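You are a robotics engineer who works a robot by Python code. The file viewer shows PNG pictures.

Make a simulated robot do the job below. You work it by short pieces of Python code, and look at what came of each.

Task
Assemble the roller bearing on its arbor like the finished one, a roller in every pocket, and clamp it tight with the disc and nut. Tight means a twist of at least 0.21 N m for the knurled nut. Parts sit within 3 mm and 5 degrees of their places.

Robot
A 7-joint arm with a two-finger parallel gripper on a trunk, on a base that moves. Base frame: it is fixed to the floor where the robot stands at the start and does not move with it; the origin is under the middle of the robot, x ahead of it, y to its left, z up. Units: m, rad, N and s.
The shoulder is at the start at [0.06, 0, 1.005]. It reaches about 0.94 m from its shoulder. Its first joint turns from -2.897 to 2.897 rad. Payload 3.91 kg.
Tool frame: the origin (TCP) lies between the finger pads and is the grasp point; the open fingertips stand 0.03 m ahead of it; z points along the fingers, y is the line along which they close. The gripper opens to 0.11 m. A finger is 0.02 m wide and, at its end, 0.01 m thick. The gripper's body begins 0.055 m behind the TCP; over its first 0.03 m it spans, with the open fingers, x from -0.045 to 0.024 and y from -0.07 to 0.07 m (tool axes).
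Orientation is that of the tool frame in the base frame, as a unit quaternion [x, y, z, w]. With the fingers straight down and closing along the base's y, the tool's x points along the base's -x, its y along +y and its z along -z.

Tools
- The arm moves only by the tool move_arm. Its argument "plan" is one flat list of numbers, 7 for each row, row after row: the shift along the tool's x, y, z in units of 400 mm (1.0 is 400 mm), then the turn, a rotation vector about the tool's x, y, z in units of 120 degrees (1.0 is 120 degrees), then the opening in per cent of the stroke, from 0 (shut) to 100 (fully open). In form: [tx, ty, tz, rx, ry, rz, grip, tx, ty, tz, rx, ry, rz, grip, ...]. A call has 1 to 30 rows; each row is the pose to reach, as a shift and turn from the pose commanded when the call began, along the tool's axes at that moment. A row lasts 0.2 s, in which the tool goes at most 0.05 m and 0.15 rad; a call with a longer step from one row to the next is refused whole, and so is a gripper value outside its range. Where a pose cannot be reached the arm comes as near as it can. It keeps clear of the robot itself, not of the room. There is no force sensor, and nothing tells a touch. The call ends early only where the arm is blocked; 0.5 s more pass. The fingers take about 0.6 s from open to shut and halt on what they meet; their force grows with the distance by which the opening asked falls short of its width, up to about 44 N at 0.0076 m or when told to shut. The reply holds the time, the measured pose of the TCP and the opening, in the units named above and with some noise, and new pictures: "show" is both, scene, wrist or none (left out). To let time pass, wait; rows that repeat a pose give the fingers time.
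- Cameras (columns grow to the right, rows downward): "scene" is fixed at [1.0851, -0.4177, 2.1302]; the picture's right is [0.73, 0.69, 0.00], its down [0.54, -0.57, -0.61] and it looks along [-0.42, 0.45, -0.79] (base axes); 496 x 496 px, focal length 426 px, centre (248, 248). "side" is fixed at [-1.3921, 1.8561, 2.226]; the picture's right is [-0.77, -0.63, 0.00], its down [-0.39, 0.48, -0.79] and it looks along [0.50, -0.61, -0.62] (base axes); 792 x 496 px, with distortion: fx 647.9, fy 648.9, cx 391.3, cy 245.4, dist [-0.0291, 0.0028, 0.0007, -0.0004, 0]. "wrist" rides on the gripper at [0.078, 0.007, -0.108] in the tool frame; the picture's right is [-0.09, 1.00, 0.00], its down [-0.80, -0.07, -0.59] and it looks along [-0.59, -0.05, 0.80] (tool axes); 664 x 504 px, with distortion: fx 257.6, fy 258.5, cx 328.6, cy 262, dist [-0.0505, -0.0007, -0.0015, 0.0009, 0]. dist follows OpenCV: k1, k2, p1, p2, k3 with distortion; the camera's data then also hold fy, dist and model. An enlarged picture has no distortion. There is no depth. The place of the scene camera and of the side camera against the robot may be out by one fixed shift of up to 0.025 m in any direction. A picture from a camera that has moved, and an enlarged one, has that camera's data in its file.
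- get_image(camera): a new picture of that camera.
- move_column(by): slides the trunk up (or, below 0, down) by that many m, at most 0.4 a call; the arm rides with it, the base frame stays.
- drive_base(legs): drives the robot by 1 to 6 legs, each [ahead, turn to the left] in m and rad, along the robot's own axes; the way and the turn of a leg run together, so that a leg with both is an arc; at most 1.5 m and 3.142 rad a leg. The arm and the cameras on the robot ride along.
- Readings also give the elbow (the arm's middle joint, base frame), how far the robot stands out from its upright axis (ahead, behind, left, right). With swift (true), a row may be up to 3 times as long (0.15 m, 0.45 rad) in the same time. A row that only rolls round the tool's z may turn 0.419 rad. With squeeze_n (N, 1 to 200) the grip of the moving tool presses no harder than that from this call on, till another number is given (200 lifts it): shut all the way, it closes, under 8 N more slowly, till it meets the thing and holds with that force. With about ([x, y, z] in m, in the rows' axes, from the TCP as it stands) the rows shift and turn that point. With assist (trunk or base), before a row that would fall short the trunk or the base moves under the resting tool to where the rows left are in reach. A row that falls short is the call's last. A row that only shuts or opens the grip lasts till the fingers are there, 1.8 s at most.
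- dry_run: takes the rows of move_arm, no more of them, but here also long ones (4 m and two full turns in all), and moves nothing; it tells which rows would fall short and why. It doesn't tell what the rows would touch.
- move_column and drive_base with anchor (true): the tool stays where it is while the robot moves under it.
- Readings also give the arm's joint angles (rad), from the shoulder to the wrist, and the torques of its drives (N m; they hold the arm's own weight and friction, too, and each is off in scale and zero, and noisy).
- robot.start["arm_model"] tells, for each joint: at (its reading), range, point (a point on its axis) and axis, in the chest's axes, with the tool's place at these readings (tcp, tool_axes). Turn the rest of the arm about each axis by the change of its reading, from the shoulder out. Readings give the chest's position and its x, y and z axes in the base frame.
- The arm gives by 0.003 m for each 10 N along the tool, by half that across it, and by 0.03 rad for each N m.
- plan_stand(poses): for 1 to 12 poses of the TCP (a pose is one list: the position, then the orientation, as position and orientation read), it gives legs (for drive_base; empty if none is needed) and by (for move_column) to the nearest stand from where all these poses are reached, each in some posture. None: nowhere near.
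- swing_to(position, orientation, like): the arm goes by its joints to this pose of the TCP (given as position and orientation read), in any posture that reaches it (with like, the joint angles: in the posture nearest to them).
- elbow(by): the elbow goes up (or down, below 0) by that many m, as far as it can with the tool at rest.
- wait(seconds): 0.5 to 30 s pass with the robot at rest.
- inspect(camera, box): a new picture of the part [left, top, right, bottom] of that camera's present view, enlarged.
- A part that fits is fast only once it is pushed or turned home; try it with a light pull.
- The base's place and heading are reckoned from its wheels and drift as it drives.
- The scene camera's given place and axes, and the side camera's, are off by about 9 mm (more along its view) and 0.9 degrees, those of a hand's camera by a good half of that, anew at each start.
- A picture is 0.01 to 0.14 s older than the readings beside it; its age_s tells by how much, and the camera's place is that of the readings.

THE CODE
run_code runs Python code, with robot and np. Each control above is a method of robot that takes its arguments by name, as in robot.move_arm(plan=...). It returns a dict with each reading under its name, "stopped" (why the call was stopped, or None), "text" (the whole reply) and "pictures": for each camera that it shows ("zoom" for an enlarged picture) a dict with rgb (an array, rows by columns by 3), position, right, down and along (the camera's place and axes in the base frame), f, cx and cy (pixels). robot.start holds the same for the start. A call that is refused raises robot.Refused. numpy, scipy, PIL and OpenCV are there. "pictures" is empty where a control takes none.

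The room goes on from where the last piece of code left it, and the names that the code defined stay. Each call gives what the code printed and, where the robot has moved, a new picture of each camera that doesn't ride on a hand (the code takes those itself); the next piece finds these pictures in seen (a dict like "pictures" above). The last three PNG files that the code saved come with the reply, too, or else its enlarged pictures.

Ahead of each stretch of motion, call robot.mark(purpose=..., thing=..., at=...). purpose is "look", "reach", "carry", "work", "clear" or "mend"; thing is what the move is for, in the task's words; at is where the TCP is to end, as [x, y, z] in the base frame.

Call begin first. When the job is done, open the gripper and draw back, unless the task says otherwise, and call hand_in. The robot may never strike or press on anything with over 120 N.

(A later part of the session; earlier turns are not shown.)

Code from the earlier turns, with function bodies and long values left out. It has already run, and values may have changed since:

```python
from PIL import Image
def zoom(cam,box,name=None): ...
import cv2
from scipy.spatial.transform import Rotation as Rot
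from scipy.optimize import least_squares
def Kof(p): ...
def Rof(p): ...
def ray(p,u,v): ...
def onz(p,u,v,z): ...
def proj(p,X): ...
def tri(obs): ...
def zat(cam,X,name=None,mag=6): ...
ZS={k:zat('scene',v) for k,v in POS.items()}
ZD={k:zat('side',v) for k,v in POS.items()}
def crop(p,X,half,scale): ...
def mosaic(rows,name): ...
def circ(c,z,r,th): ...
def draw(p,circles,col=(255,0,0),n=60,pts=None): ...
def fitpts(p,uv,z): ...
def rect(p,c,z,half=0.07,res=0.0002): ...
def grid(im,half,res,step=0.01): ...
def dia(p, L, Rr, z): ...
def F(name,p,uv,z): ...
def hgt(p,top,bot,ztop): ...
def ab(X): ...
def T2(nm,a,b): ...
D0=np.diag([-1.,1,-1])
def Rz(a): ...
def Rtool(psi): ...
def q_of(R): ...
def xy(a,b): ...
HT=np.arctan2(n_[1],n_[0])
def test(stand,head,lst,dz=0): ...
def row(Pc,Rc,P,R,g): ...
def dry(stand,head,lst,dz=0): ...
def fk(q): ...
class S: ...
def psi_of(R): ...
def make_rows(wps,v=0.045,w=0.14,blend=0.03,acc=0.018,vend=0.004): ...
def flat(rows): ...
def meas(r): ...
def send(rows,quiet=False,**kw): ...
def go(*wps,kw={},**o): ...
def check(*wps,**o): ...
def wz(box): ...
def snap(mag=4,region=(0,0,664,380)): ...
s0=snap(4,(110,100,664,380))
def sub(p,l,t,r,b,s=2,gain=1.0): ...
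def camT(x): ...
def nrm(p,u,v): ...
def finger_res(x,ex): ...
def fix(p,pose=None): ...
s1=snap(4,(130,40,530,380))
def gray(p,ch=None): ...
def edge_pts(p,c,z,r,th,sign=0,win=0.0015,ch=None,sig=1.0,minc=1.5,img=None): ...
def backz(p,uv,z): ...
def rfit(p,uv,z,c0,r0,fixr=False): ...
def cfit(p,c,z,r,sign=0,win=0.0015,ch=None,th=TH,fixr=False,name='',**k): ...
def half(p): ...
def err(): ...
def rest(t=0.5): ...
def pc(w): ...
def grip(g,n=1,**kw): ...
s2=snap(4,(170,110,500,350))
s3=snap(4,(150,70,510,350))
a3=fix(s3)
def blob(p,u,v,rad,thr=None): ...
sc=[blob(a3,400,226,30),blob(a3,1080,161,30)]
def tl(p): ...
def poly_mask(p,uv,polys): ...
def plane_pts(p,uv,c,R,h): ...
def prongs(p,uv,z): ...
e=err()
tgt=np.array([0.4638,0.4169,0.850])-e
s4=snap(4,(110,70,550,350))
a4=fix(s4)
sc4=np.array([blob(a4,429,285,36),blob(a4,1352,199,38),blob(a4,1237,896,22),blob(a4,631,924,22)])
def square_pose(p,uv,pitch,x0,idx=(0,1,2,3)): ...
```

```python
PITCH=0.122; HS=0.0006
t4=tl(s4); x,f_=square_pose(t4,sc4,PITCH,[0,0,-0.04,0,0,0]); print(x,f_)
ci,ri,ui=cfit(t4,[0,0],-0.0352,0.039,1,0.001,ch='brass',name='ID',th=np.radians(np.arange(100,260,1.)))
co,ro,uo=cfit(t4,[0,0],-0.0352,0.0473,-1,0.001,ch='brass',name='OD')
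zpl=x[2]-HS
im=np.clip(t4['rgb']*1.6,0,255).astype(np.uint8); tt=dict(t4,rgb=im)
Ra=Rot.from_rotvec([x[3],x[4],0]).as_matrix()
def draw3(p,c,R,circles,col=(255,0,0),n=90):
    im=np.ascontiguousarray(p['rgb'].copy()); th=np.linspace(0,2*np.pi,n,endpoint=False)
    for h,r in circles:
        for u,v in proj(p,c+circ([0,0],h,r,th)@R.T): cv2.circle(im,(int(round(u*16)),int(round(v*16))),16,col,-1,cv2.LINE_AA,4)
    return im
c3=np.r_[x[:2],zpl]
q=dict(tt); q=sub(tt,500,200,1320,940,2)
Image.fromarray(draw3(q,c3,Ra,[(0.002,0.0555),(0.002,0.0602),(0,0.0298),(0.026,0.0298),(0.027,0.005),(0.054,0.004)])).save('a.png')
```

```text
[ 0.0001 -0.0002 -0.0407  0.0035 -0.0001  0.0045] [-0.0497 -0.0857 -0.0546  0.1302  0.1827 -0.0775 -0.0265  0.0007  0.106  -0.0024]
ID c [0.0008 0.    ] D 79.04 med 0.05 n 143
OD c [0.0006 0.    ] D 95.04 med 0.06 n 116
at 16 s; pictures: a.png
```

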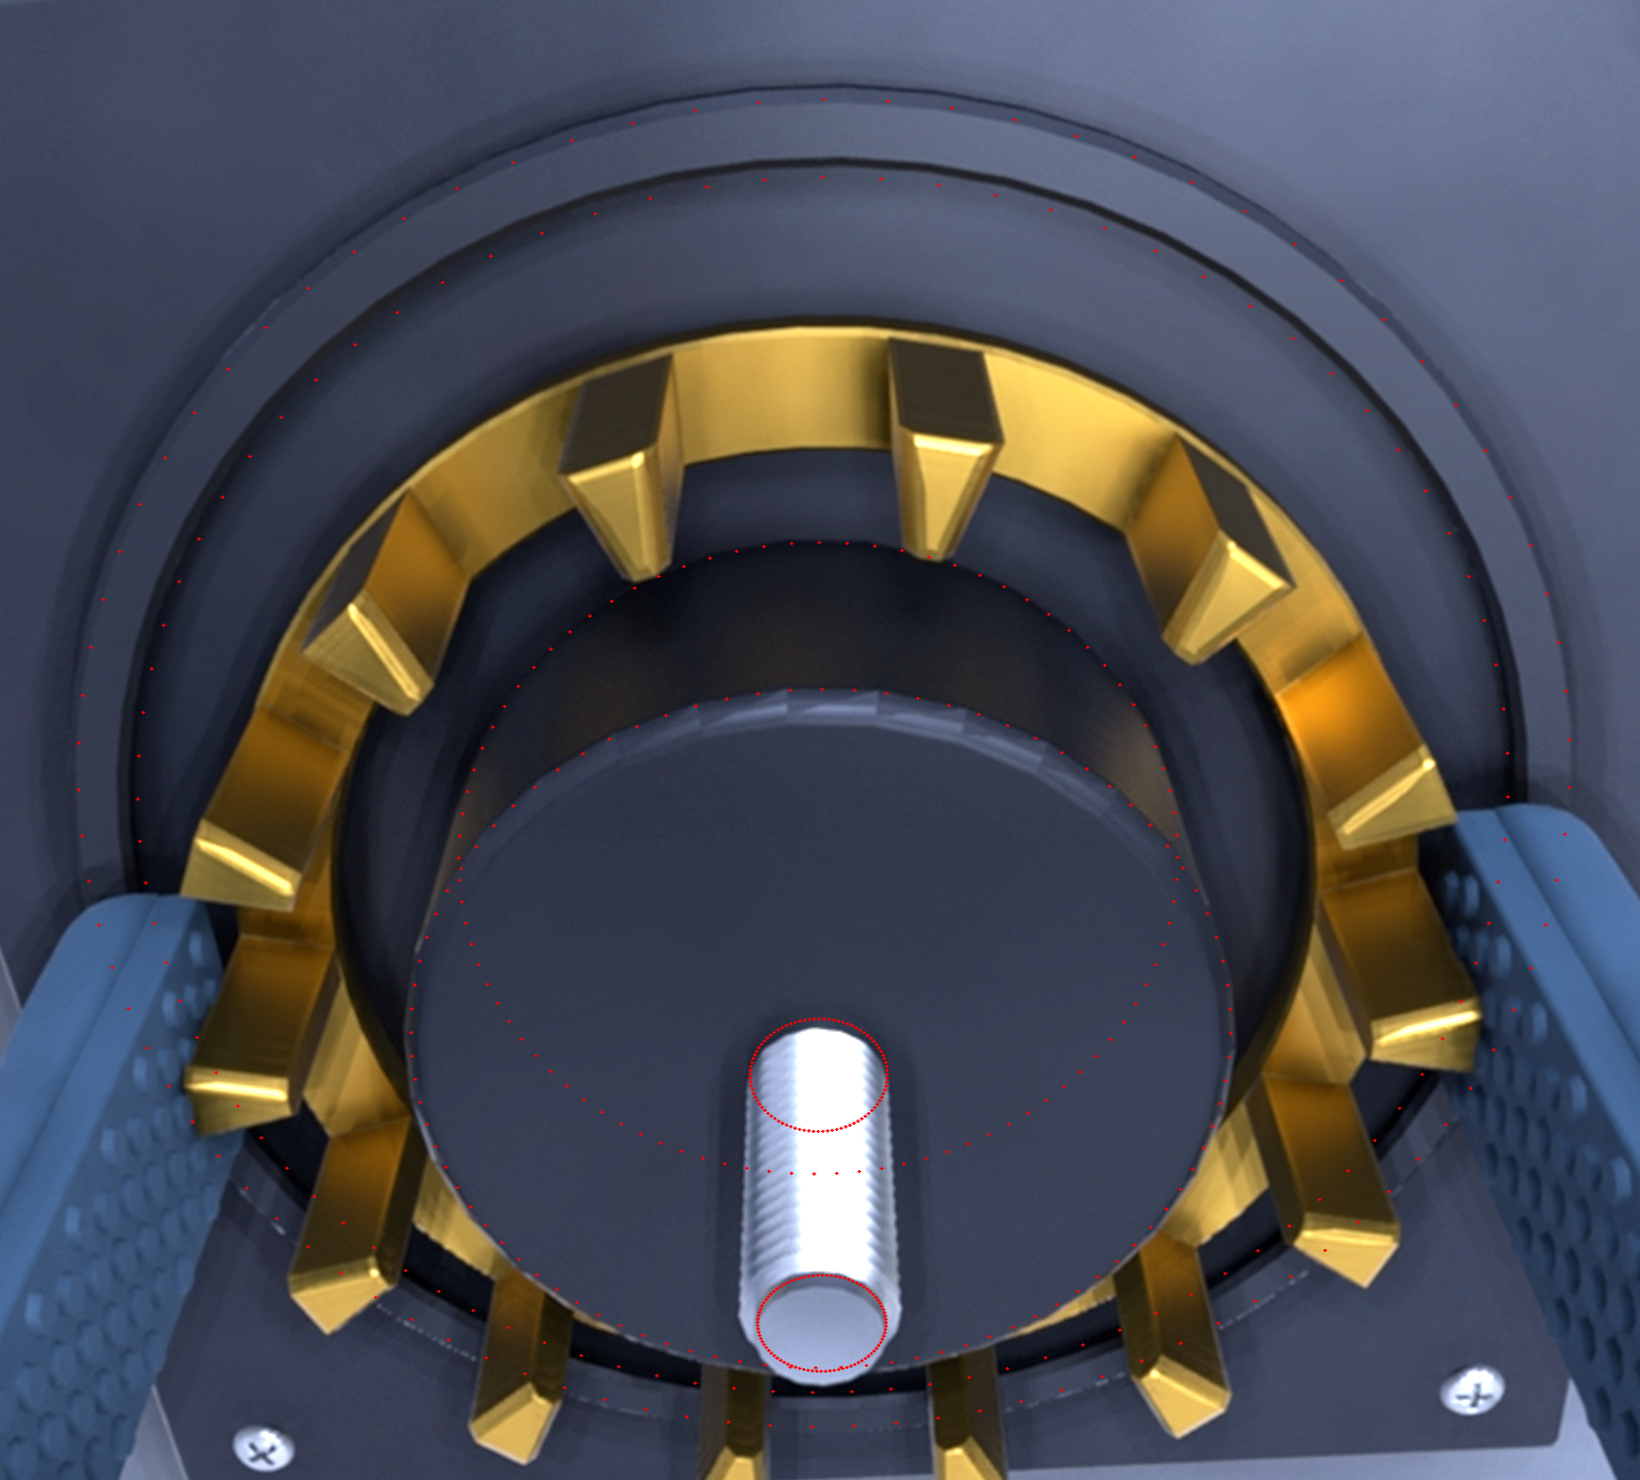

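```python
def lev(d):  # shift given in the hand's level frame (x = view direction, z up)
    return Rz(psi_of(S.R))@np.array(d,float)
def arbor(t,x0,rad=0.0045):
    M=np.array([[-1,-1,0],[-1,1,0],[1,1,0],[1,-1,0]])*PITCH/2
    X=np.array(x0[:3])+M@Rz(x0[5]).T; uv=proj(t,X); out=[];idx=[]
    for i,(u,v) in enumerate(uv):
        d=np.dot(X[i]-t['position'],t['along']); R_=int(rad*t['f']/d)
        if not(R_<u<t['rgb'].shape[1]-R_ and R_<v<t['rgb'].shape[0]-R_): continue
        b=blob(t,u,v,R_+4)
        if b is None: continue
        out.append(blob(t,*b,R_)); idx.append(i)
    return np.array(out),idx
go(dict(p=S.P+lev([-0.0004,-0.0002,-0.0036]),v=0.003))
s5=snap(4,(170,90,500,330)); t5=tl(s5)
uv,idx=arbor(t5,[0.0005,0,-0.0375,0,0,0.0045]); print(idx); x,f_=square_pose(t5,uv,PITCH,[0,0,-0.04,0,0,0],idx); print(x*1e3,f_)
co,ro,uo=cfit(t5,[0,0],-0.0352,0.0473,-1,0.001,ch='brass',name='OD')
```

```text
t=16.1 n 2 cmd [0.4621 0.4172 0.8443] err mm [ 0.8 -1.2  4. ] rot mrad [-2.6  3.7 -2. ] w 0.0937 q [-0.625, 0.784, 0.271, 1.515, -0.248, 0.881, 0.693] tq [0.56, -13.21, 2.61, -6.96, 0.44, -0.49, 0.01] chest [0.0008, -0.0004, 1.0042] 
[0, 1, 2, 3]
[  0.1586  -0.4346 -40.6509   3.9646   0.6276   4.5866] [-0.0926 -0.1605 -0.1009  0.2337  0.3218 -0.13   -0.0314  0.0016  0.1189  0.0188]
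OD c [0.0006 0.    ] D 94.99 med 0.06 n 118
at 16 s; pictures: scene, side, 173_zoom.png, 174_zoom.png, 175_zoom.png
```

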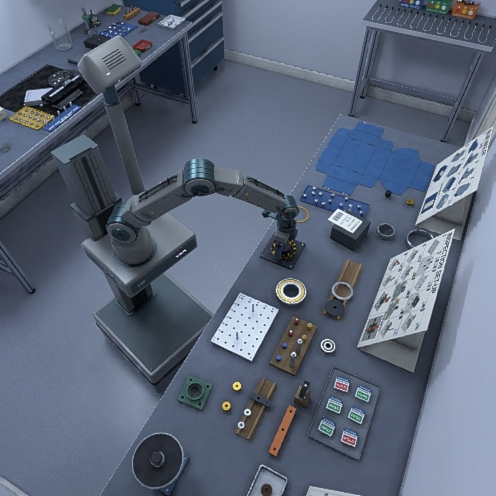

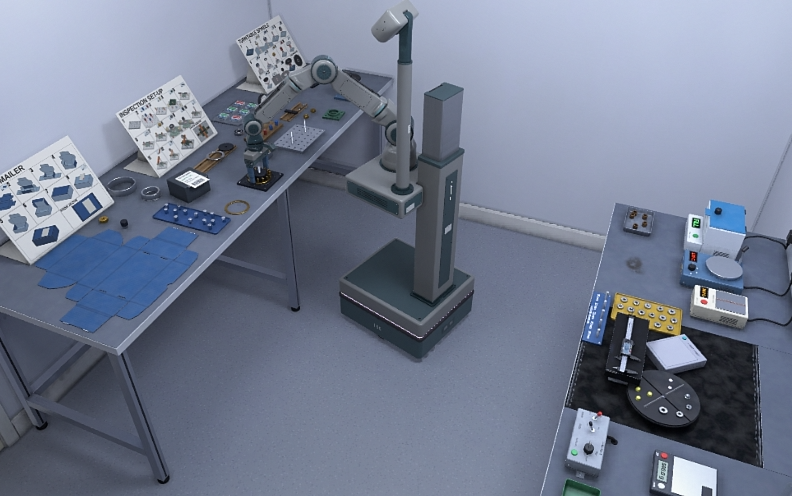

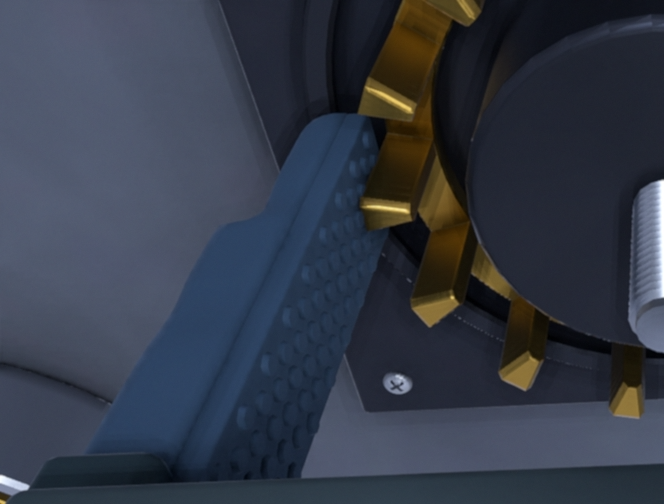

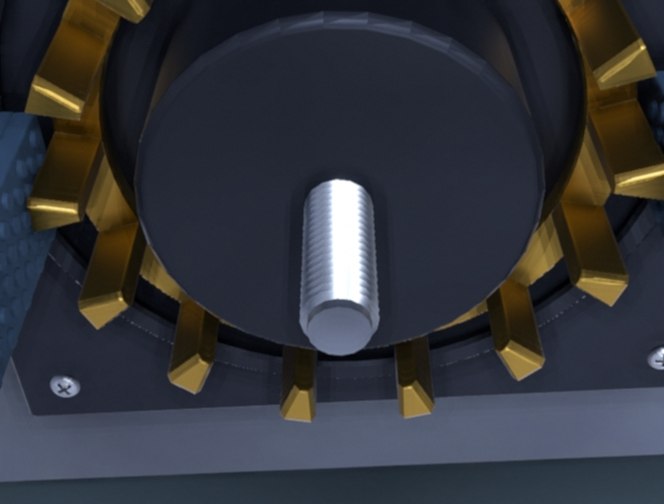

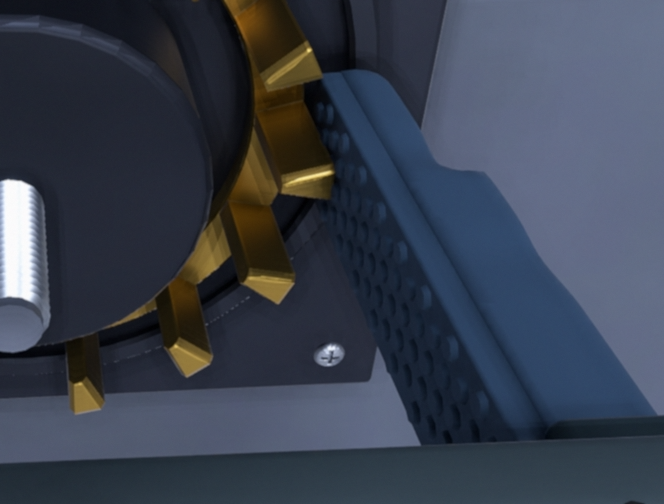

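```python
AF=np.array([0.481,0.4278,0.80])
va=half(zat('scene',AF)); vb=half(zat('side',AF))
def br(q,g=1.6): return dict(q,rgb=np.clip(q['rgb']*g,0,255).astype(np.uint8))
ca=br(crop(va,AF,100,5)); cb=br(crop(vb,AF,100,5))
mosaic([[ca,cb]],'a.png')
for nm,p in (('S',va),('D',vb)):
    for z in (0.7955,0.7975,0.7995):
        cfit(p,AF[:2],z,0.0473,-1,0.003,ch='brass',name=nm+' %.4f'%z,sig=0.5)
for nm,p,uvs in (('S',half(ZS['arbor']),None),('D',half(ZD['arbor']),None)):
    X=np.array([[0.4068,0.4685,0.793],[0.5218,0.5029,0.793],[0.555,0.3881,0.793],[0.4406,0.3539,0.793]])
    uv=np.array([blob(p,*blob(p,*q,12),8) for q in proj(p,X)]); P=backz(p,uv,0.7933); print(nm,P.mean(0),np.array([np.linalg.norm(P[i]-P[(i+1)%4]) for i in range(4)])*1e3)
```

```text
S 0.7955 c [0.4821 0.4279] D 95.04 med 0.21 n 107
S 0.7975 c [0.4829 0.4268] D 95.15 med 0.22 n 108
S 0.7995 c [0.4837 0.4256] D 94.85 med 0.12 n 109
D 0.7955 c [0.4836 0.4295] D 95.22 med 0.13 n 85
D 0.7975 c [0.4809 0.4315] D 94.86 med 0.13 n 84
D 0.7995 c [0.4788 0.4333] D 95.51 med 0.11 n 84
S [0.4803 0.4272 0.7933] [119.1225 119.4169 119.1844 119.3712]
D [0.4855 0.4245 0.7933] [121.2754 127.8534 119.1629 132.5203]
at 16 s; pictures: a.png
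```

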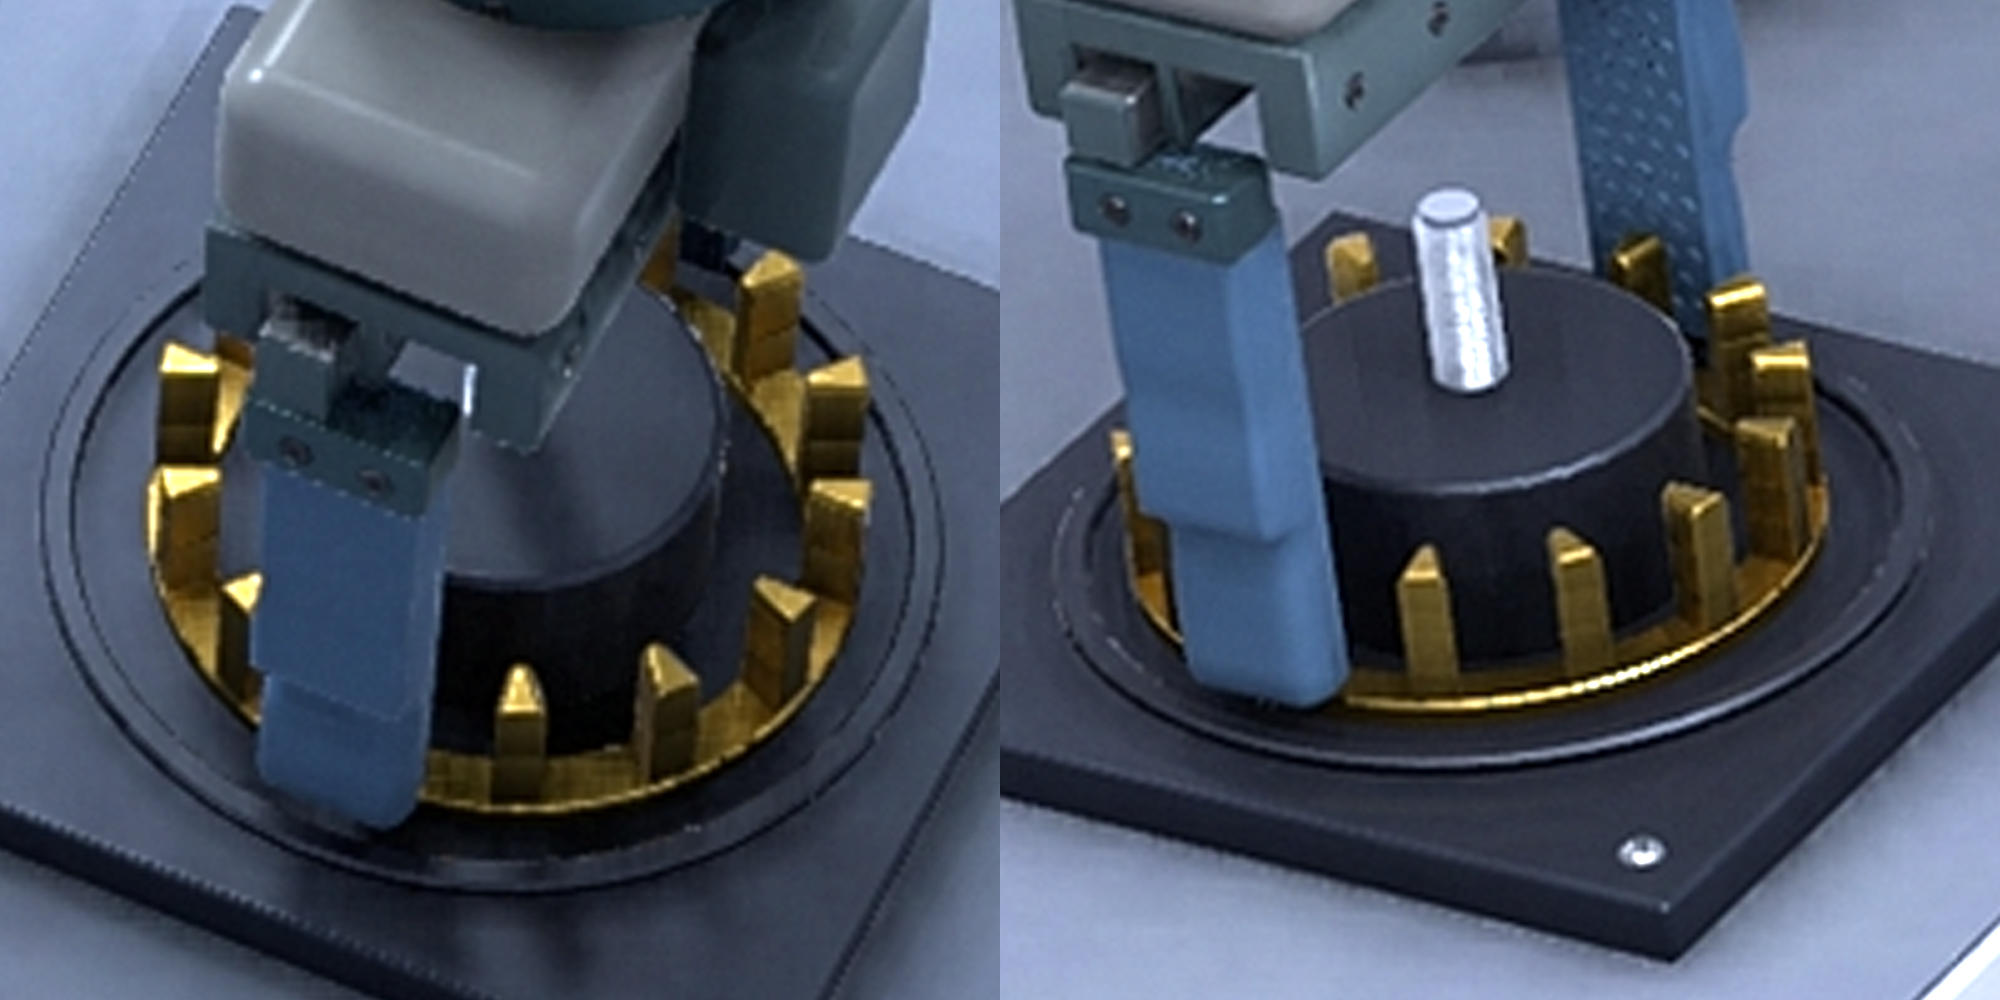

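```python
PITCH=0.120; HS=0.0004
def cage_vs_arbor(name=None,zc=-0.0353,x0=[0,0,-0.039,0,0,0.0045]):
    s=snap(4,(170,90,500,330)); t=tl(s)
    uv,idx=arbor(t,x0); x,f_=square_pose(t,uv,PITCH,x0,idx); print('arbor mm',x*1e3,'res',np.abs(f_).max())
    co,ro,uo=cfit(t,[0,0],zc,0.0475,-1,0.001,ch='brass',name='OD')
    print('cage-arbor mm',(co-x[:2])*1e3,'gap',(zc-0.003-(x[2]-HS))*1e3)
    Image.fromarray(br(t,1.4)['rgb']).save('a.png')
    return s,t,x,co
uv,idx=arbor(t5,[-0.001,0,-0.038,0,0,0.0045]); x,f_=square_pose(t5,uv,PITCH,[0,0,-0.04,0,0,0],idx); print(x*1e3)
go(dict(p=S.P+[0,0,0.0048],v=0.004,b=0.0005),dict(p=S.P+lev([-0.0015,-0.0002,0.0048]),v=0.002))
s6,t6,x6,c6=cage_vs_arbor()
```

```text
[ -1.2518  -0.3658 -38.1971   3.9646   0.6276   4.5866]
t=16.8 n 2 cmd [0.4607 0.4166 0.8491] err mm [-1.1  1.2  1.5] rot mrad [-2.6  3.7 -2. ] w 0.0937 q [-0.628, 0.773, 0.271, 1.527, -0.246, 0.878, 0.698] tq [0.51, -15.75, 2.24, -9.96, 0.16, 0.21, 0.09] chest [0.0009, 0.0001, 1.0041] 
arbor mm [  2.4239  -2.2681 -40.5394   2.65     0.6573   4.4647] res 0.33878728519107426
OD c [ 0.0006 -0.    ] D 95.06 med 0.05 n 111
cage-arbor mm [-1.7792  2.2639] gap 2.639384012569454
at 17 s; pictures: scene, side, a.png
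```

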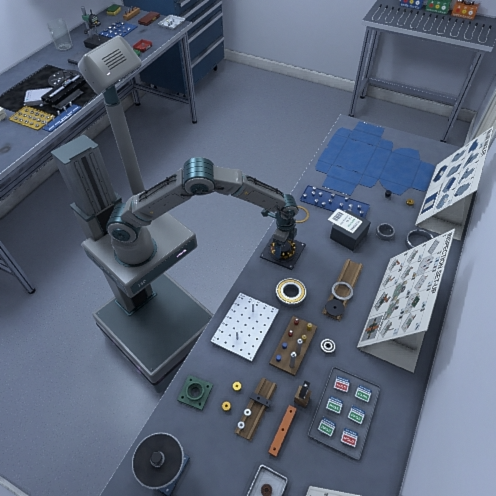

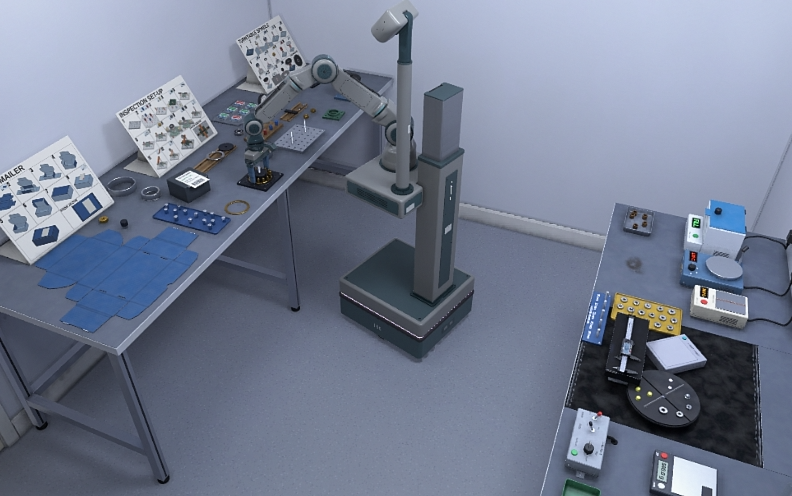

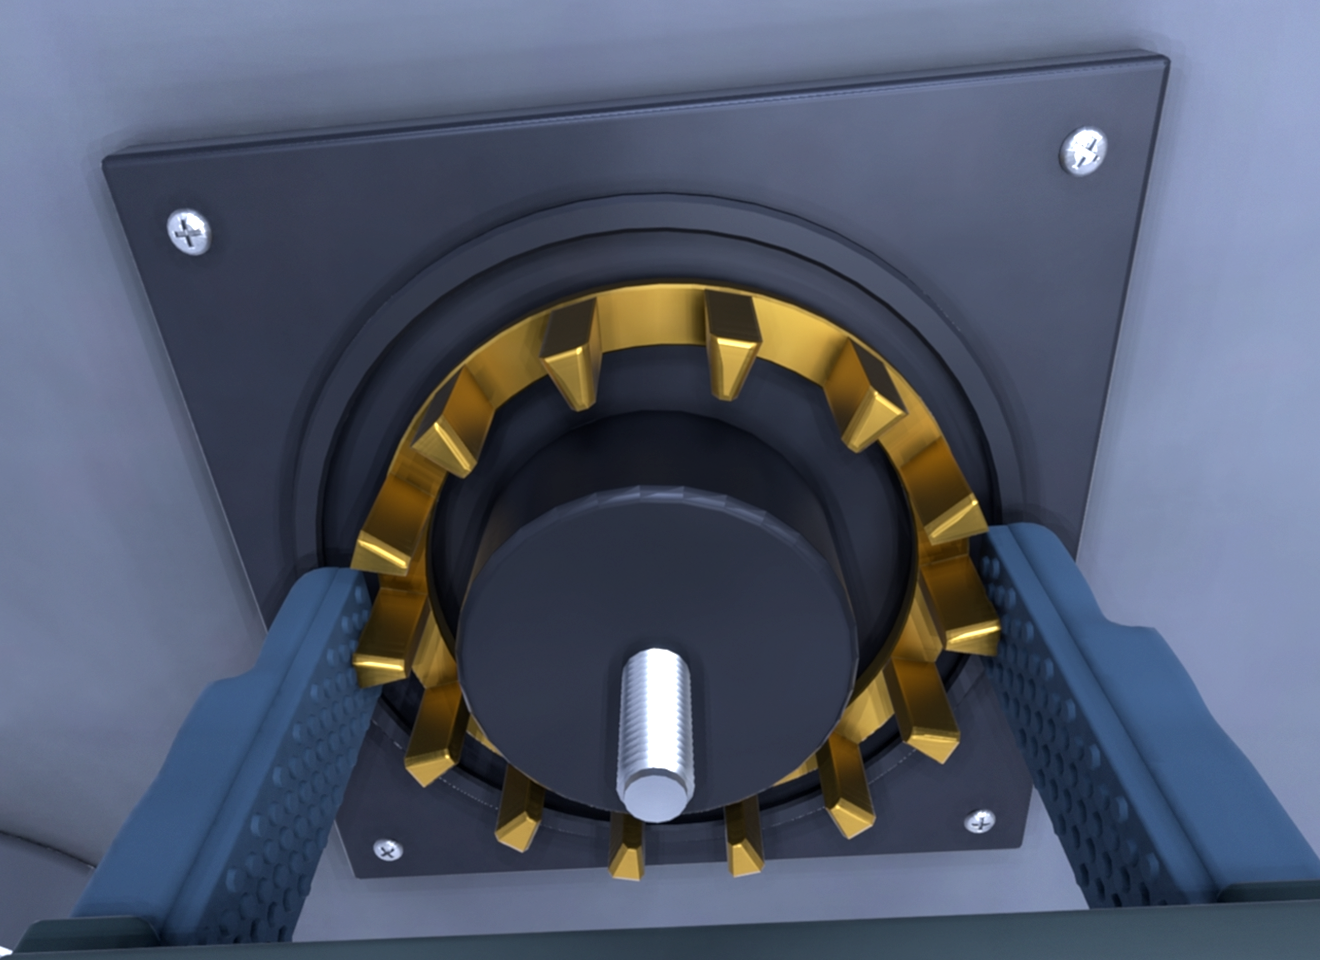

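```python
print(rest(1.0)['position'],S.last['joint angles'],S.last['joint torques'])
d=lev([0.0018,-0.00226,-0.0008]); Pa=S.P.copy()
send([(Pa+d*k,S.R,S.g) for k in (0.2,0.5,0.8,1,1)])
s7,t7,x7,c7=cage_vs_arbor(x0=[0.0005,0,-0.04,0,0,0.0045])
```

```text
[0.4599, 0.4179, 0.8505] [-0.628, 0.773, 0.271, 1.525, -0.246, 0.88, 0.698] [0.76, -16.0, 1.99, -9.89, 0.11, 0.15, 0.07]
t=19.1 n 5 cmd [0.4631 0.4149 0.8483] err mm [-0.6 -0.2 -0.6] rot mrad [-2.6  3.7 -2. ] w 0.0937 q [-0.621, 0.775, 0.271, 1.529, -0.246, 0.874, 0.693] tq [0.4, -16.18, 1.8, -9.59, 0.04, 0.07, 0.1] chest [0.001, 0.0001, 1.0041] 
arbor mm [  0.6451   1.0509 -38.7661   2.8011   0.6307   4.4045] res 0.16483299115418504
OD c [0.0006 0.    ] D 94.99 med 0.06 n 110
cage-arbor mm [-0.0401 -1.0301] gap 0.8660797455177921
at 19 s; pictures: scene, side, a.png
```

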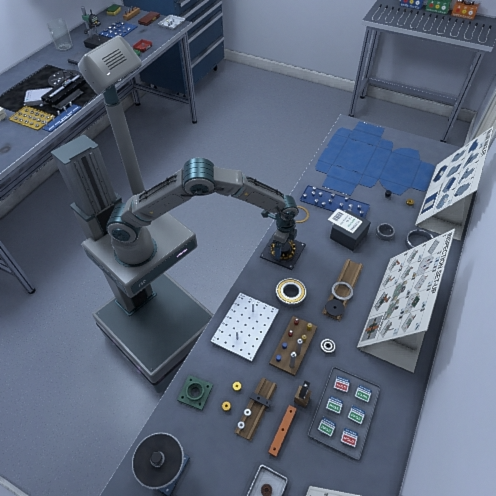

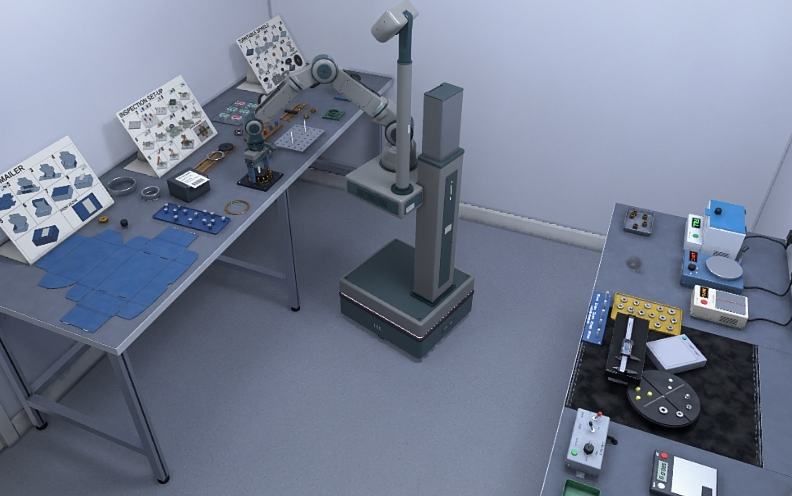

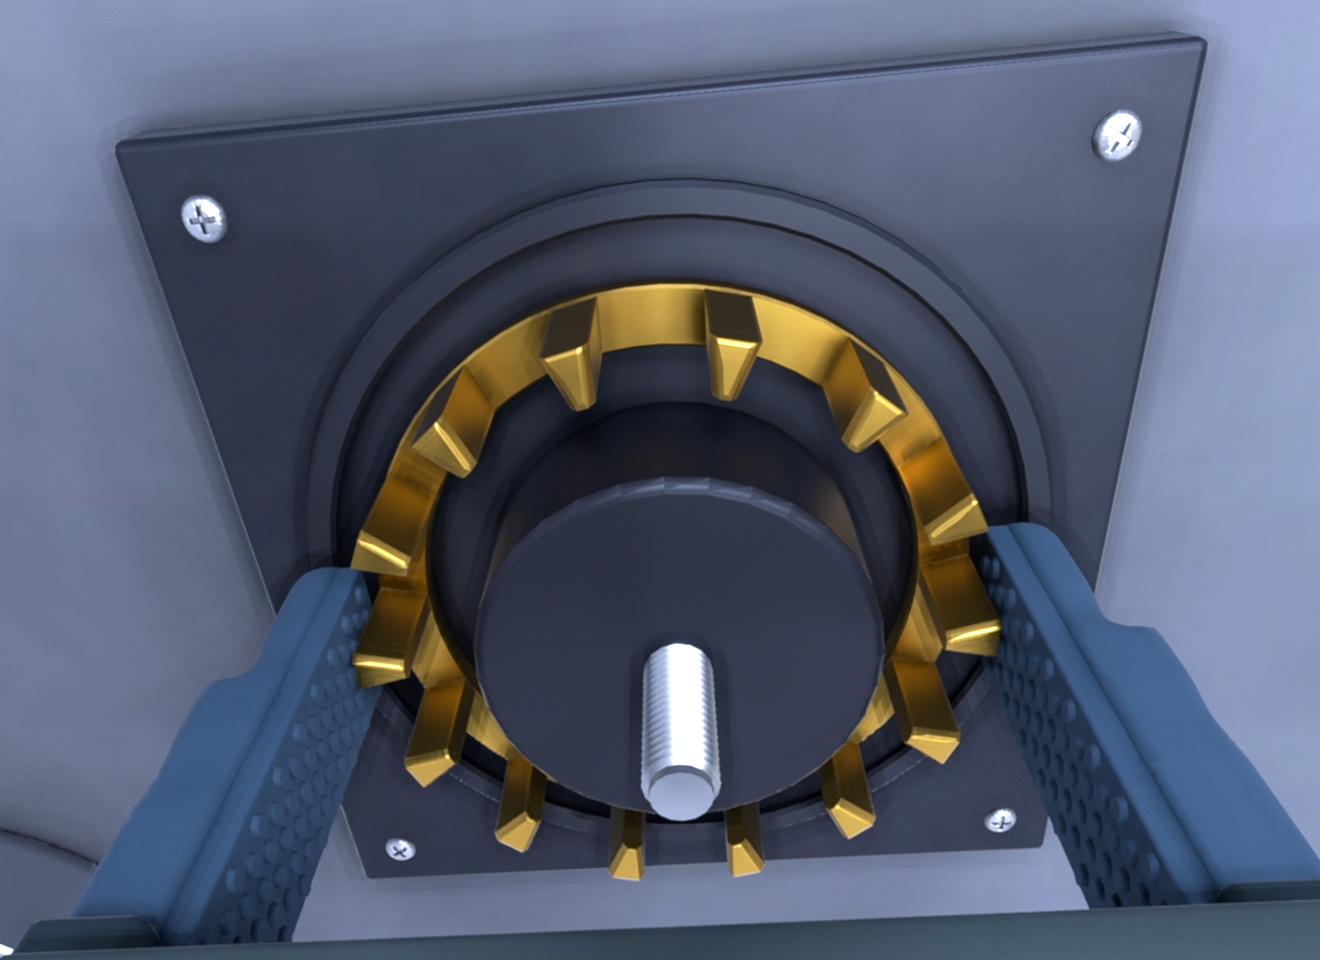

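```python
d=lev([0.0,0.0005,0]); Pa=S.P.copy()
send([(Pa+d*k,S.R,S.g) for k in (0.5,1)])
s8,t8,x8,c8=cage_vs_arbor(x0=[0.0005,0,-0.039,0,0,0.0045])
```

```text
t=19.8 n 2 cmd [0.4629 0.4154 0.8483] err mm [ 0.8 -0.6  0.8] rot mrad [-2.6  3.7 -0. ] w 0.0937 q [-0.621, 0.778, 0.271, 1.52, -0.246, 0.88, 0.689] tq [1.15, -15.86, 2.32, -9.56, 0.16, 0.02, 0.02] chest [0.0011, 0.0001, 1.0041] 
arbor mm [ -1.1493   1.0493 -39.4673   2.696    0.5812   4.1599] res 0.2336037721225921
OD c [0.0006 0.    ] D 95.02 med 0.05 n 124
cage-arbor mm [ 1.7735 -1.0354] gap 1.5672614561380305
at 20 s; pictures: scene, side, a.png
```

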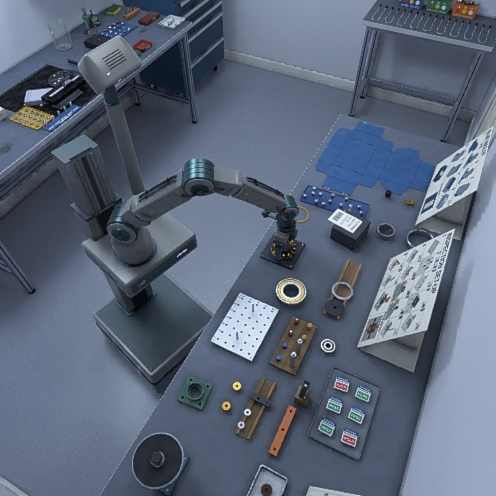

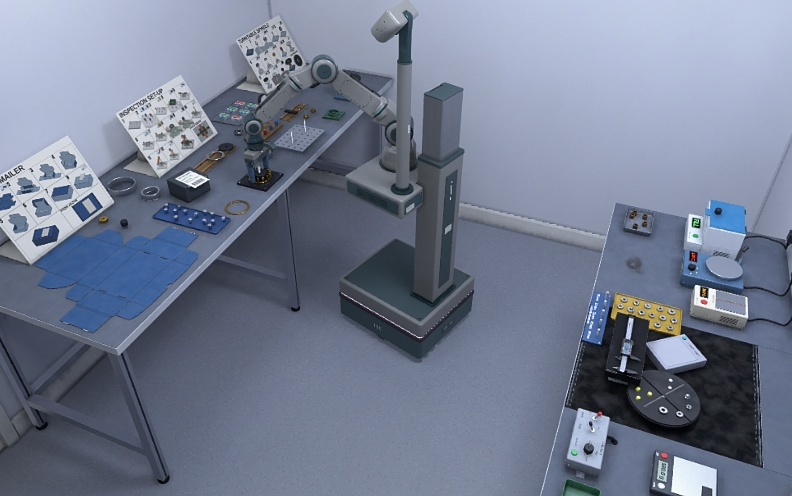

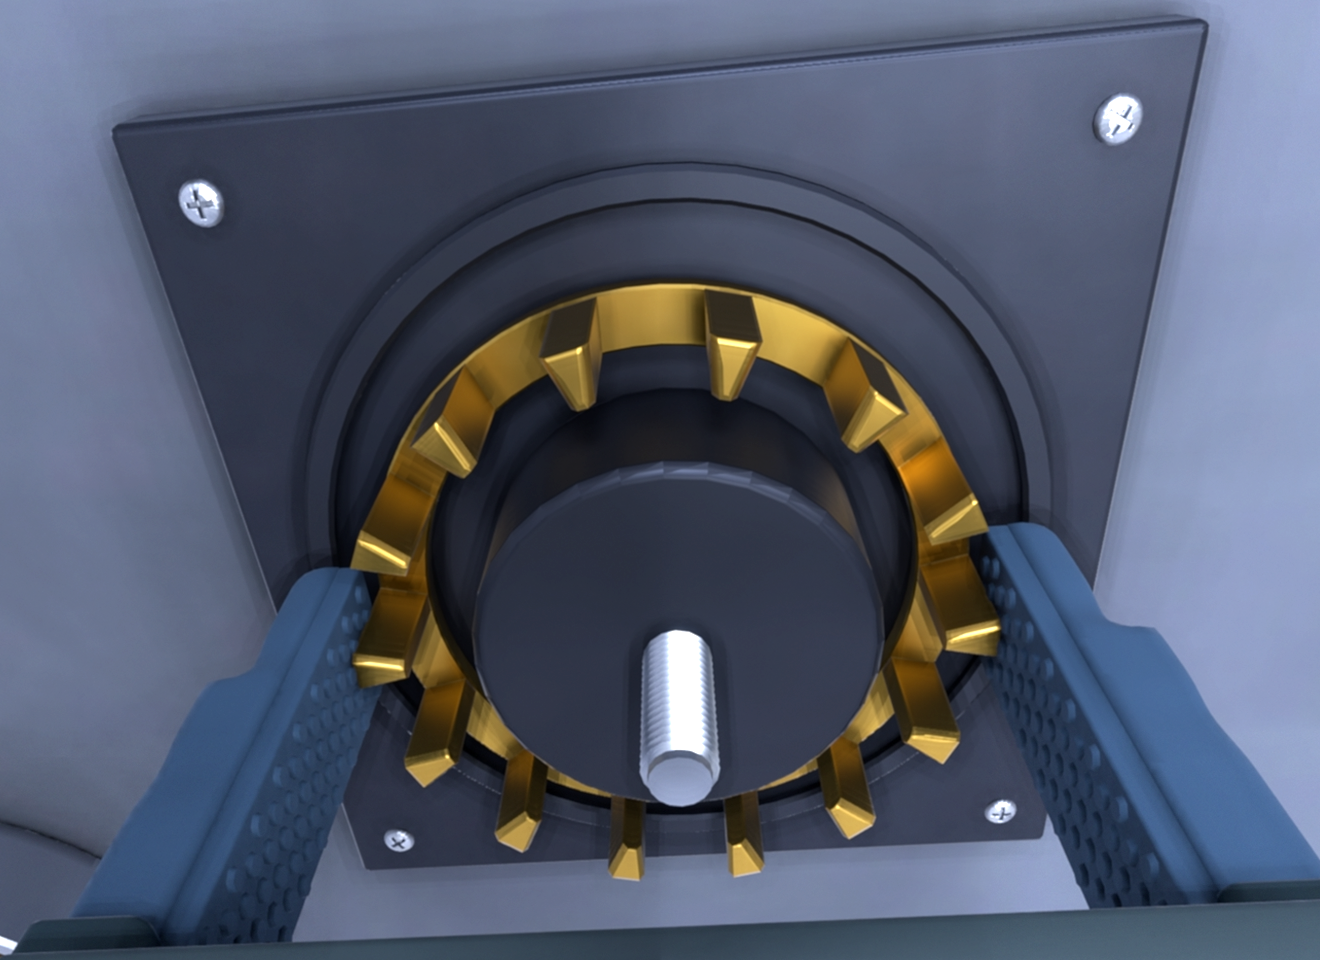

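```python
def quick_arbor(x0,mag=4):
    """arbor pose in the hand's level frame from small zooms on the four screws"""
    W0=dict(robot.start['pictures']['wrist']); c,Rc=camT(S.cal); W0['position']=D0@c; W0['right'],W0['down'],W0['along']=Rc@D0.T
    M=np.array([[-1,-1,0],[-1,1,0],[1,1,0],[1,-1,0]])*PITCH/2
    X=np.array(x0[:3])+M@Rz(x0[5]).T; uv=proj(W0,X); out=[]
    for i,(u,v) in enumerate(uv):
        w,h=664/mag,504/mag; l=np.clip(u-w/2,0,664-w); t=np.clip(v-h/2,0,504-h)
        p=fix(wz([l,t,l+w,t+h]),(np.zeros(3),D0)); d=np.dot(X[i]-p['position'],p['along']); R_=int(0.0045*p['f']/d)
        b=blob(p,*proj(p,X[i])[0],R_+6); b=blob(p,*b,R_); out.append([(b[0]-p['cx'])/p['f']*1000,(b[1]-p['cy'])/p['f']*1000])
    V=dict(p,f=1000.,cx=0,cy=0); x,f_=square_pose(V,np.array(out),PITCH,x0); return x,np.abs(f_).max()
d=lev([-0.001,0.00105,0]); Pa=S.P.copy()
send([(Pa+d,S.R,S.g)])
x,e_=quick_arbor([0,0,-0.039,0,0,0.0045]); print(x*1e3,e_)
print(rest(0.5)['position'],S.last['joint angles'])
x,e_=quick_arbor([0,0,-0.039,0,0,0.0045]); print(x*1e3,e_)
Image.fromarray(robot.get_image(camera='wrist')['pictures']['wrist']['rgb']).save('a.png')
```

```text
t=20.4 n 1 cmd [0.4617 0.4161 0.8483] err mm [-0.1 -0.7  1.1] rot mrad [-2.6  3.7 -2. ] w 0.0937 q [-0.623, 0.775, 0.271, 1.527, -0.246, 0.876, 0.693] tq [1.02, -15.84, 1.9, -9.48, 0.1, 0.08, 0.01] chest [0.001, 0.0001, 1.0041] 
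[  0.8963   0.1041 -39.2607   2.1164   1.0956   4.2323] 0.25699788949384583
[0.4617, 0.4154, 0.8494] [-0.623, 0.775, 0.271, 1.527, -0.246, 0.876, 0.693]
[  0.6763   0.2715 -39.2346   2.1111   0.3974   4.453 ] 0.38142428617720725
at 21 s; pictures: scene, side, a.png
```

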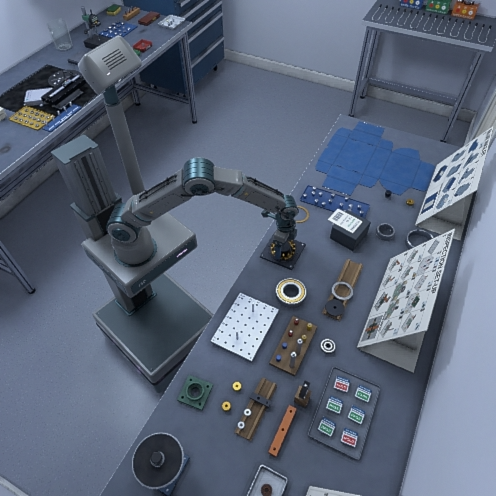

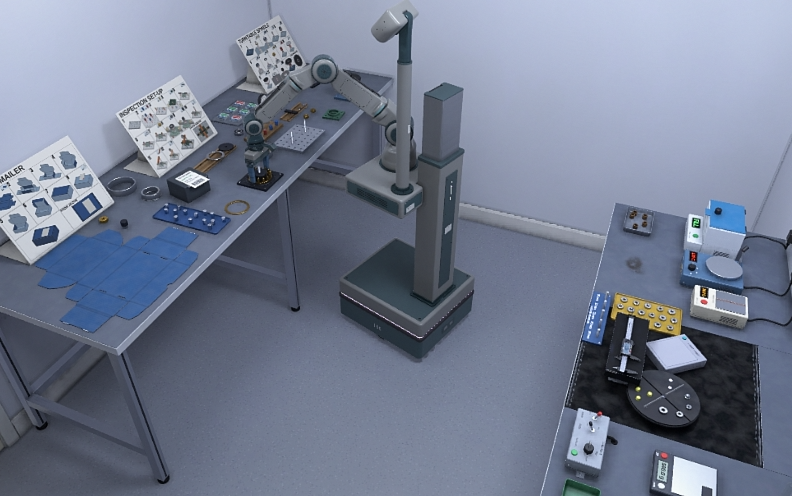

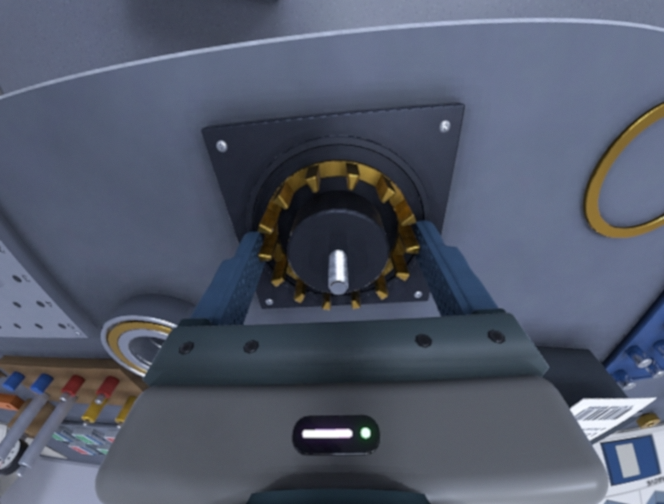

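```python
def column(by):
    r=robot.move_column(by=float(by)); S.last=r; S.P=S.P+[0,0,by]
    print('col',r['stopped'],r['position'],r['chest position'],r['joint angles'],r['joint torques']); return r
column(-0.0013)
x,e_=quick_arbor([0,0,-0.039,0,0,0.0045]); print(x*1e3,e_)
Image.fromarray(robot.get_image(camera='wrist')['pictures']['wrist']['rgb']).save('a.png')
```

```text
col None [0.4613, 0.4158, 0.8489] [0.001, 0.0001, 1.0041] [-0.625, 0.778, 0.271, 1.525, -0.246, 0.876, 0.693] [0.11, -15.39, 1.67, -9.87, -0.02, 0.02, 0.13]
[  0.4695   0.0573 -38.2133   2.3873   0.6258   4.7464] 0.27571092889138527
at 22 s; pictures: scene, side, a.png
```

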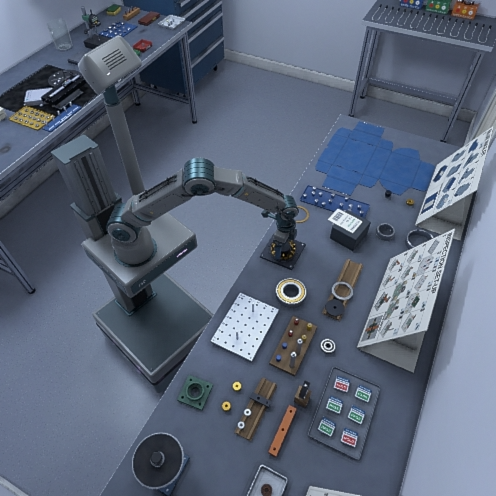

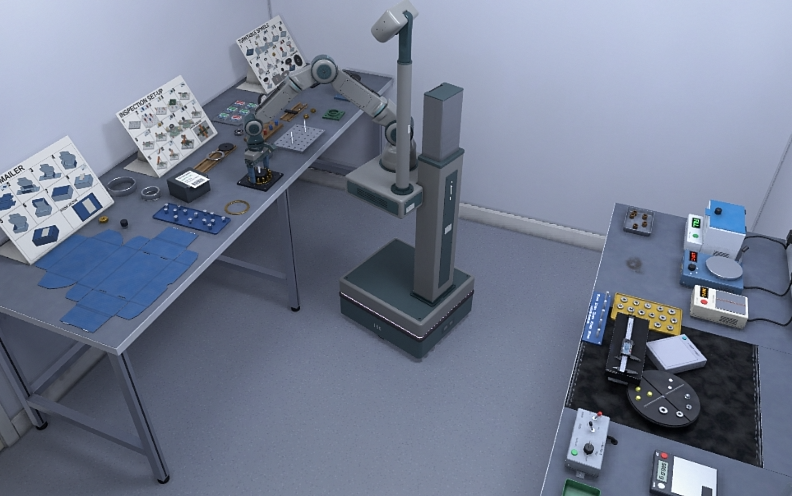

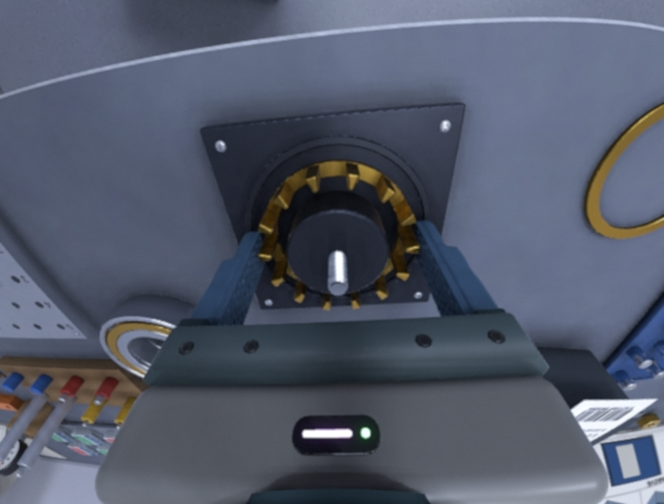

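```python
robot.mark(purpose='clear',thing='cage',at=[0.43,0.39,0.95])
grip(100)
s9=snap(4,(170,90,500,330)); t9=tl(s9)
uv,idx=arbor(t9,[0.0005,0,-0.0382,0,0,0.0045]); x,f_=square_pose(t9,uv,PITCH,[0,0,-0.04,0,0,0],idx); print(x*1e3)
for th in (0.0025,0.003,0.0035):
    co,ro,uo=cfit(t9,x[:2],x[2]-HS+th,0.0475,-1,0.001,ch='brass',name='OD'); print((co-x[:2])*1e3)
va=half(zat('scene',AF))
X=np.array([[0.4068,0.4685,0.793],[0.5218,0.5029,0.793],[0.555,0.3881,0.793],[0.4406,0.3539,0.793]])
pS=half(ZS['arbor']); uvS=np.array([blob(pS,*blob(pS,*q,12),8) for q in proj(pS,X)]); AS=backz(pS,uvS,0.7933).mean(0)
for th in (0.0025,0.003,0.0035):
    co,ro,uo=cfit(va,AS[:2],0.7933-HS+th,0.0472,-1,0.001,ch='brass',name='S',sig=0.5); print(Rz(-HT)[:2,:2]@(co-AS[:2])*1e3)
Image.fromarray(br(t9,1.4)['rgb']).save('a.png')
```

```text
t=22.1 n 1 cmd [0.4617 0.4161 0.847 ] err mm [-0.3 -0.   1.7] rot mrad [-2.6  3.7 -2. ] w 0.1101 q [-0.625, 0.778, 0.269, 1.524, -0.246, 0.876, 0.695] tq [0.97, -15.1, 2.07, -9.04, 0.17, 0.11, 0.04] chest [0.0009, 0.0, 1.0041] 
[  0.2795  -0.161  -38.0266   3.6039   1.0516   4.7252]
OD c [ 0.0008 -0.0002] D 95.44 med 0.05 n 108
[ 0.5663 -0.0464]
OD c [ 0.0005 -0.0002] D 95.10 med 0.05 n 108
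[ 0.2633 -0.0324]
OD c [ 0.0003 -0.0002] D 94.79 med 0.05 n 107
[-0.0259 -0.02  ]
S c [0.4806 0.427 ] D 94.65 med 0.17 n 98
[ 0.2851 -0.2629]
S c [0.4808 0.4268] D 94.67 med 0.16 n 99
[ 0.3895 -0.5823]
S c [0.4811 0.4264] D 94.60 med 0.16 n 101
[ 0.5663 -0.9623]
at 22 s; pictures: scene, side, a.png
```

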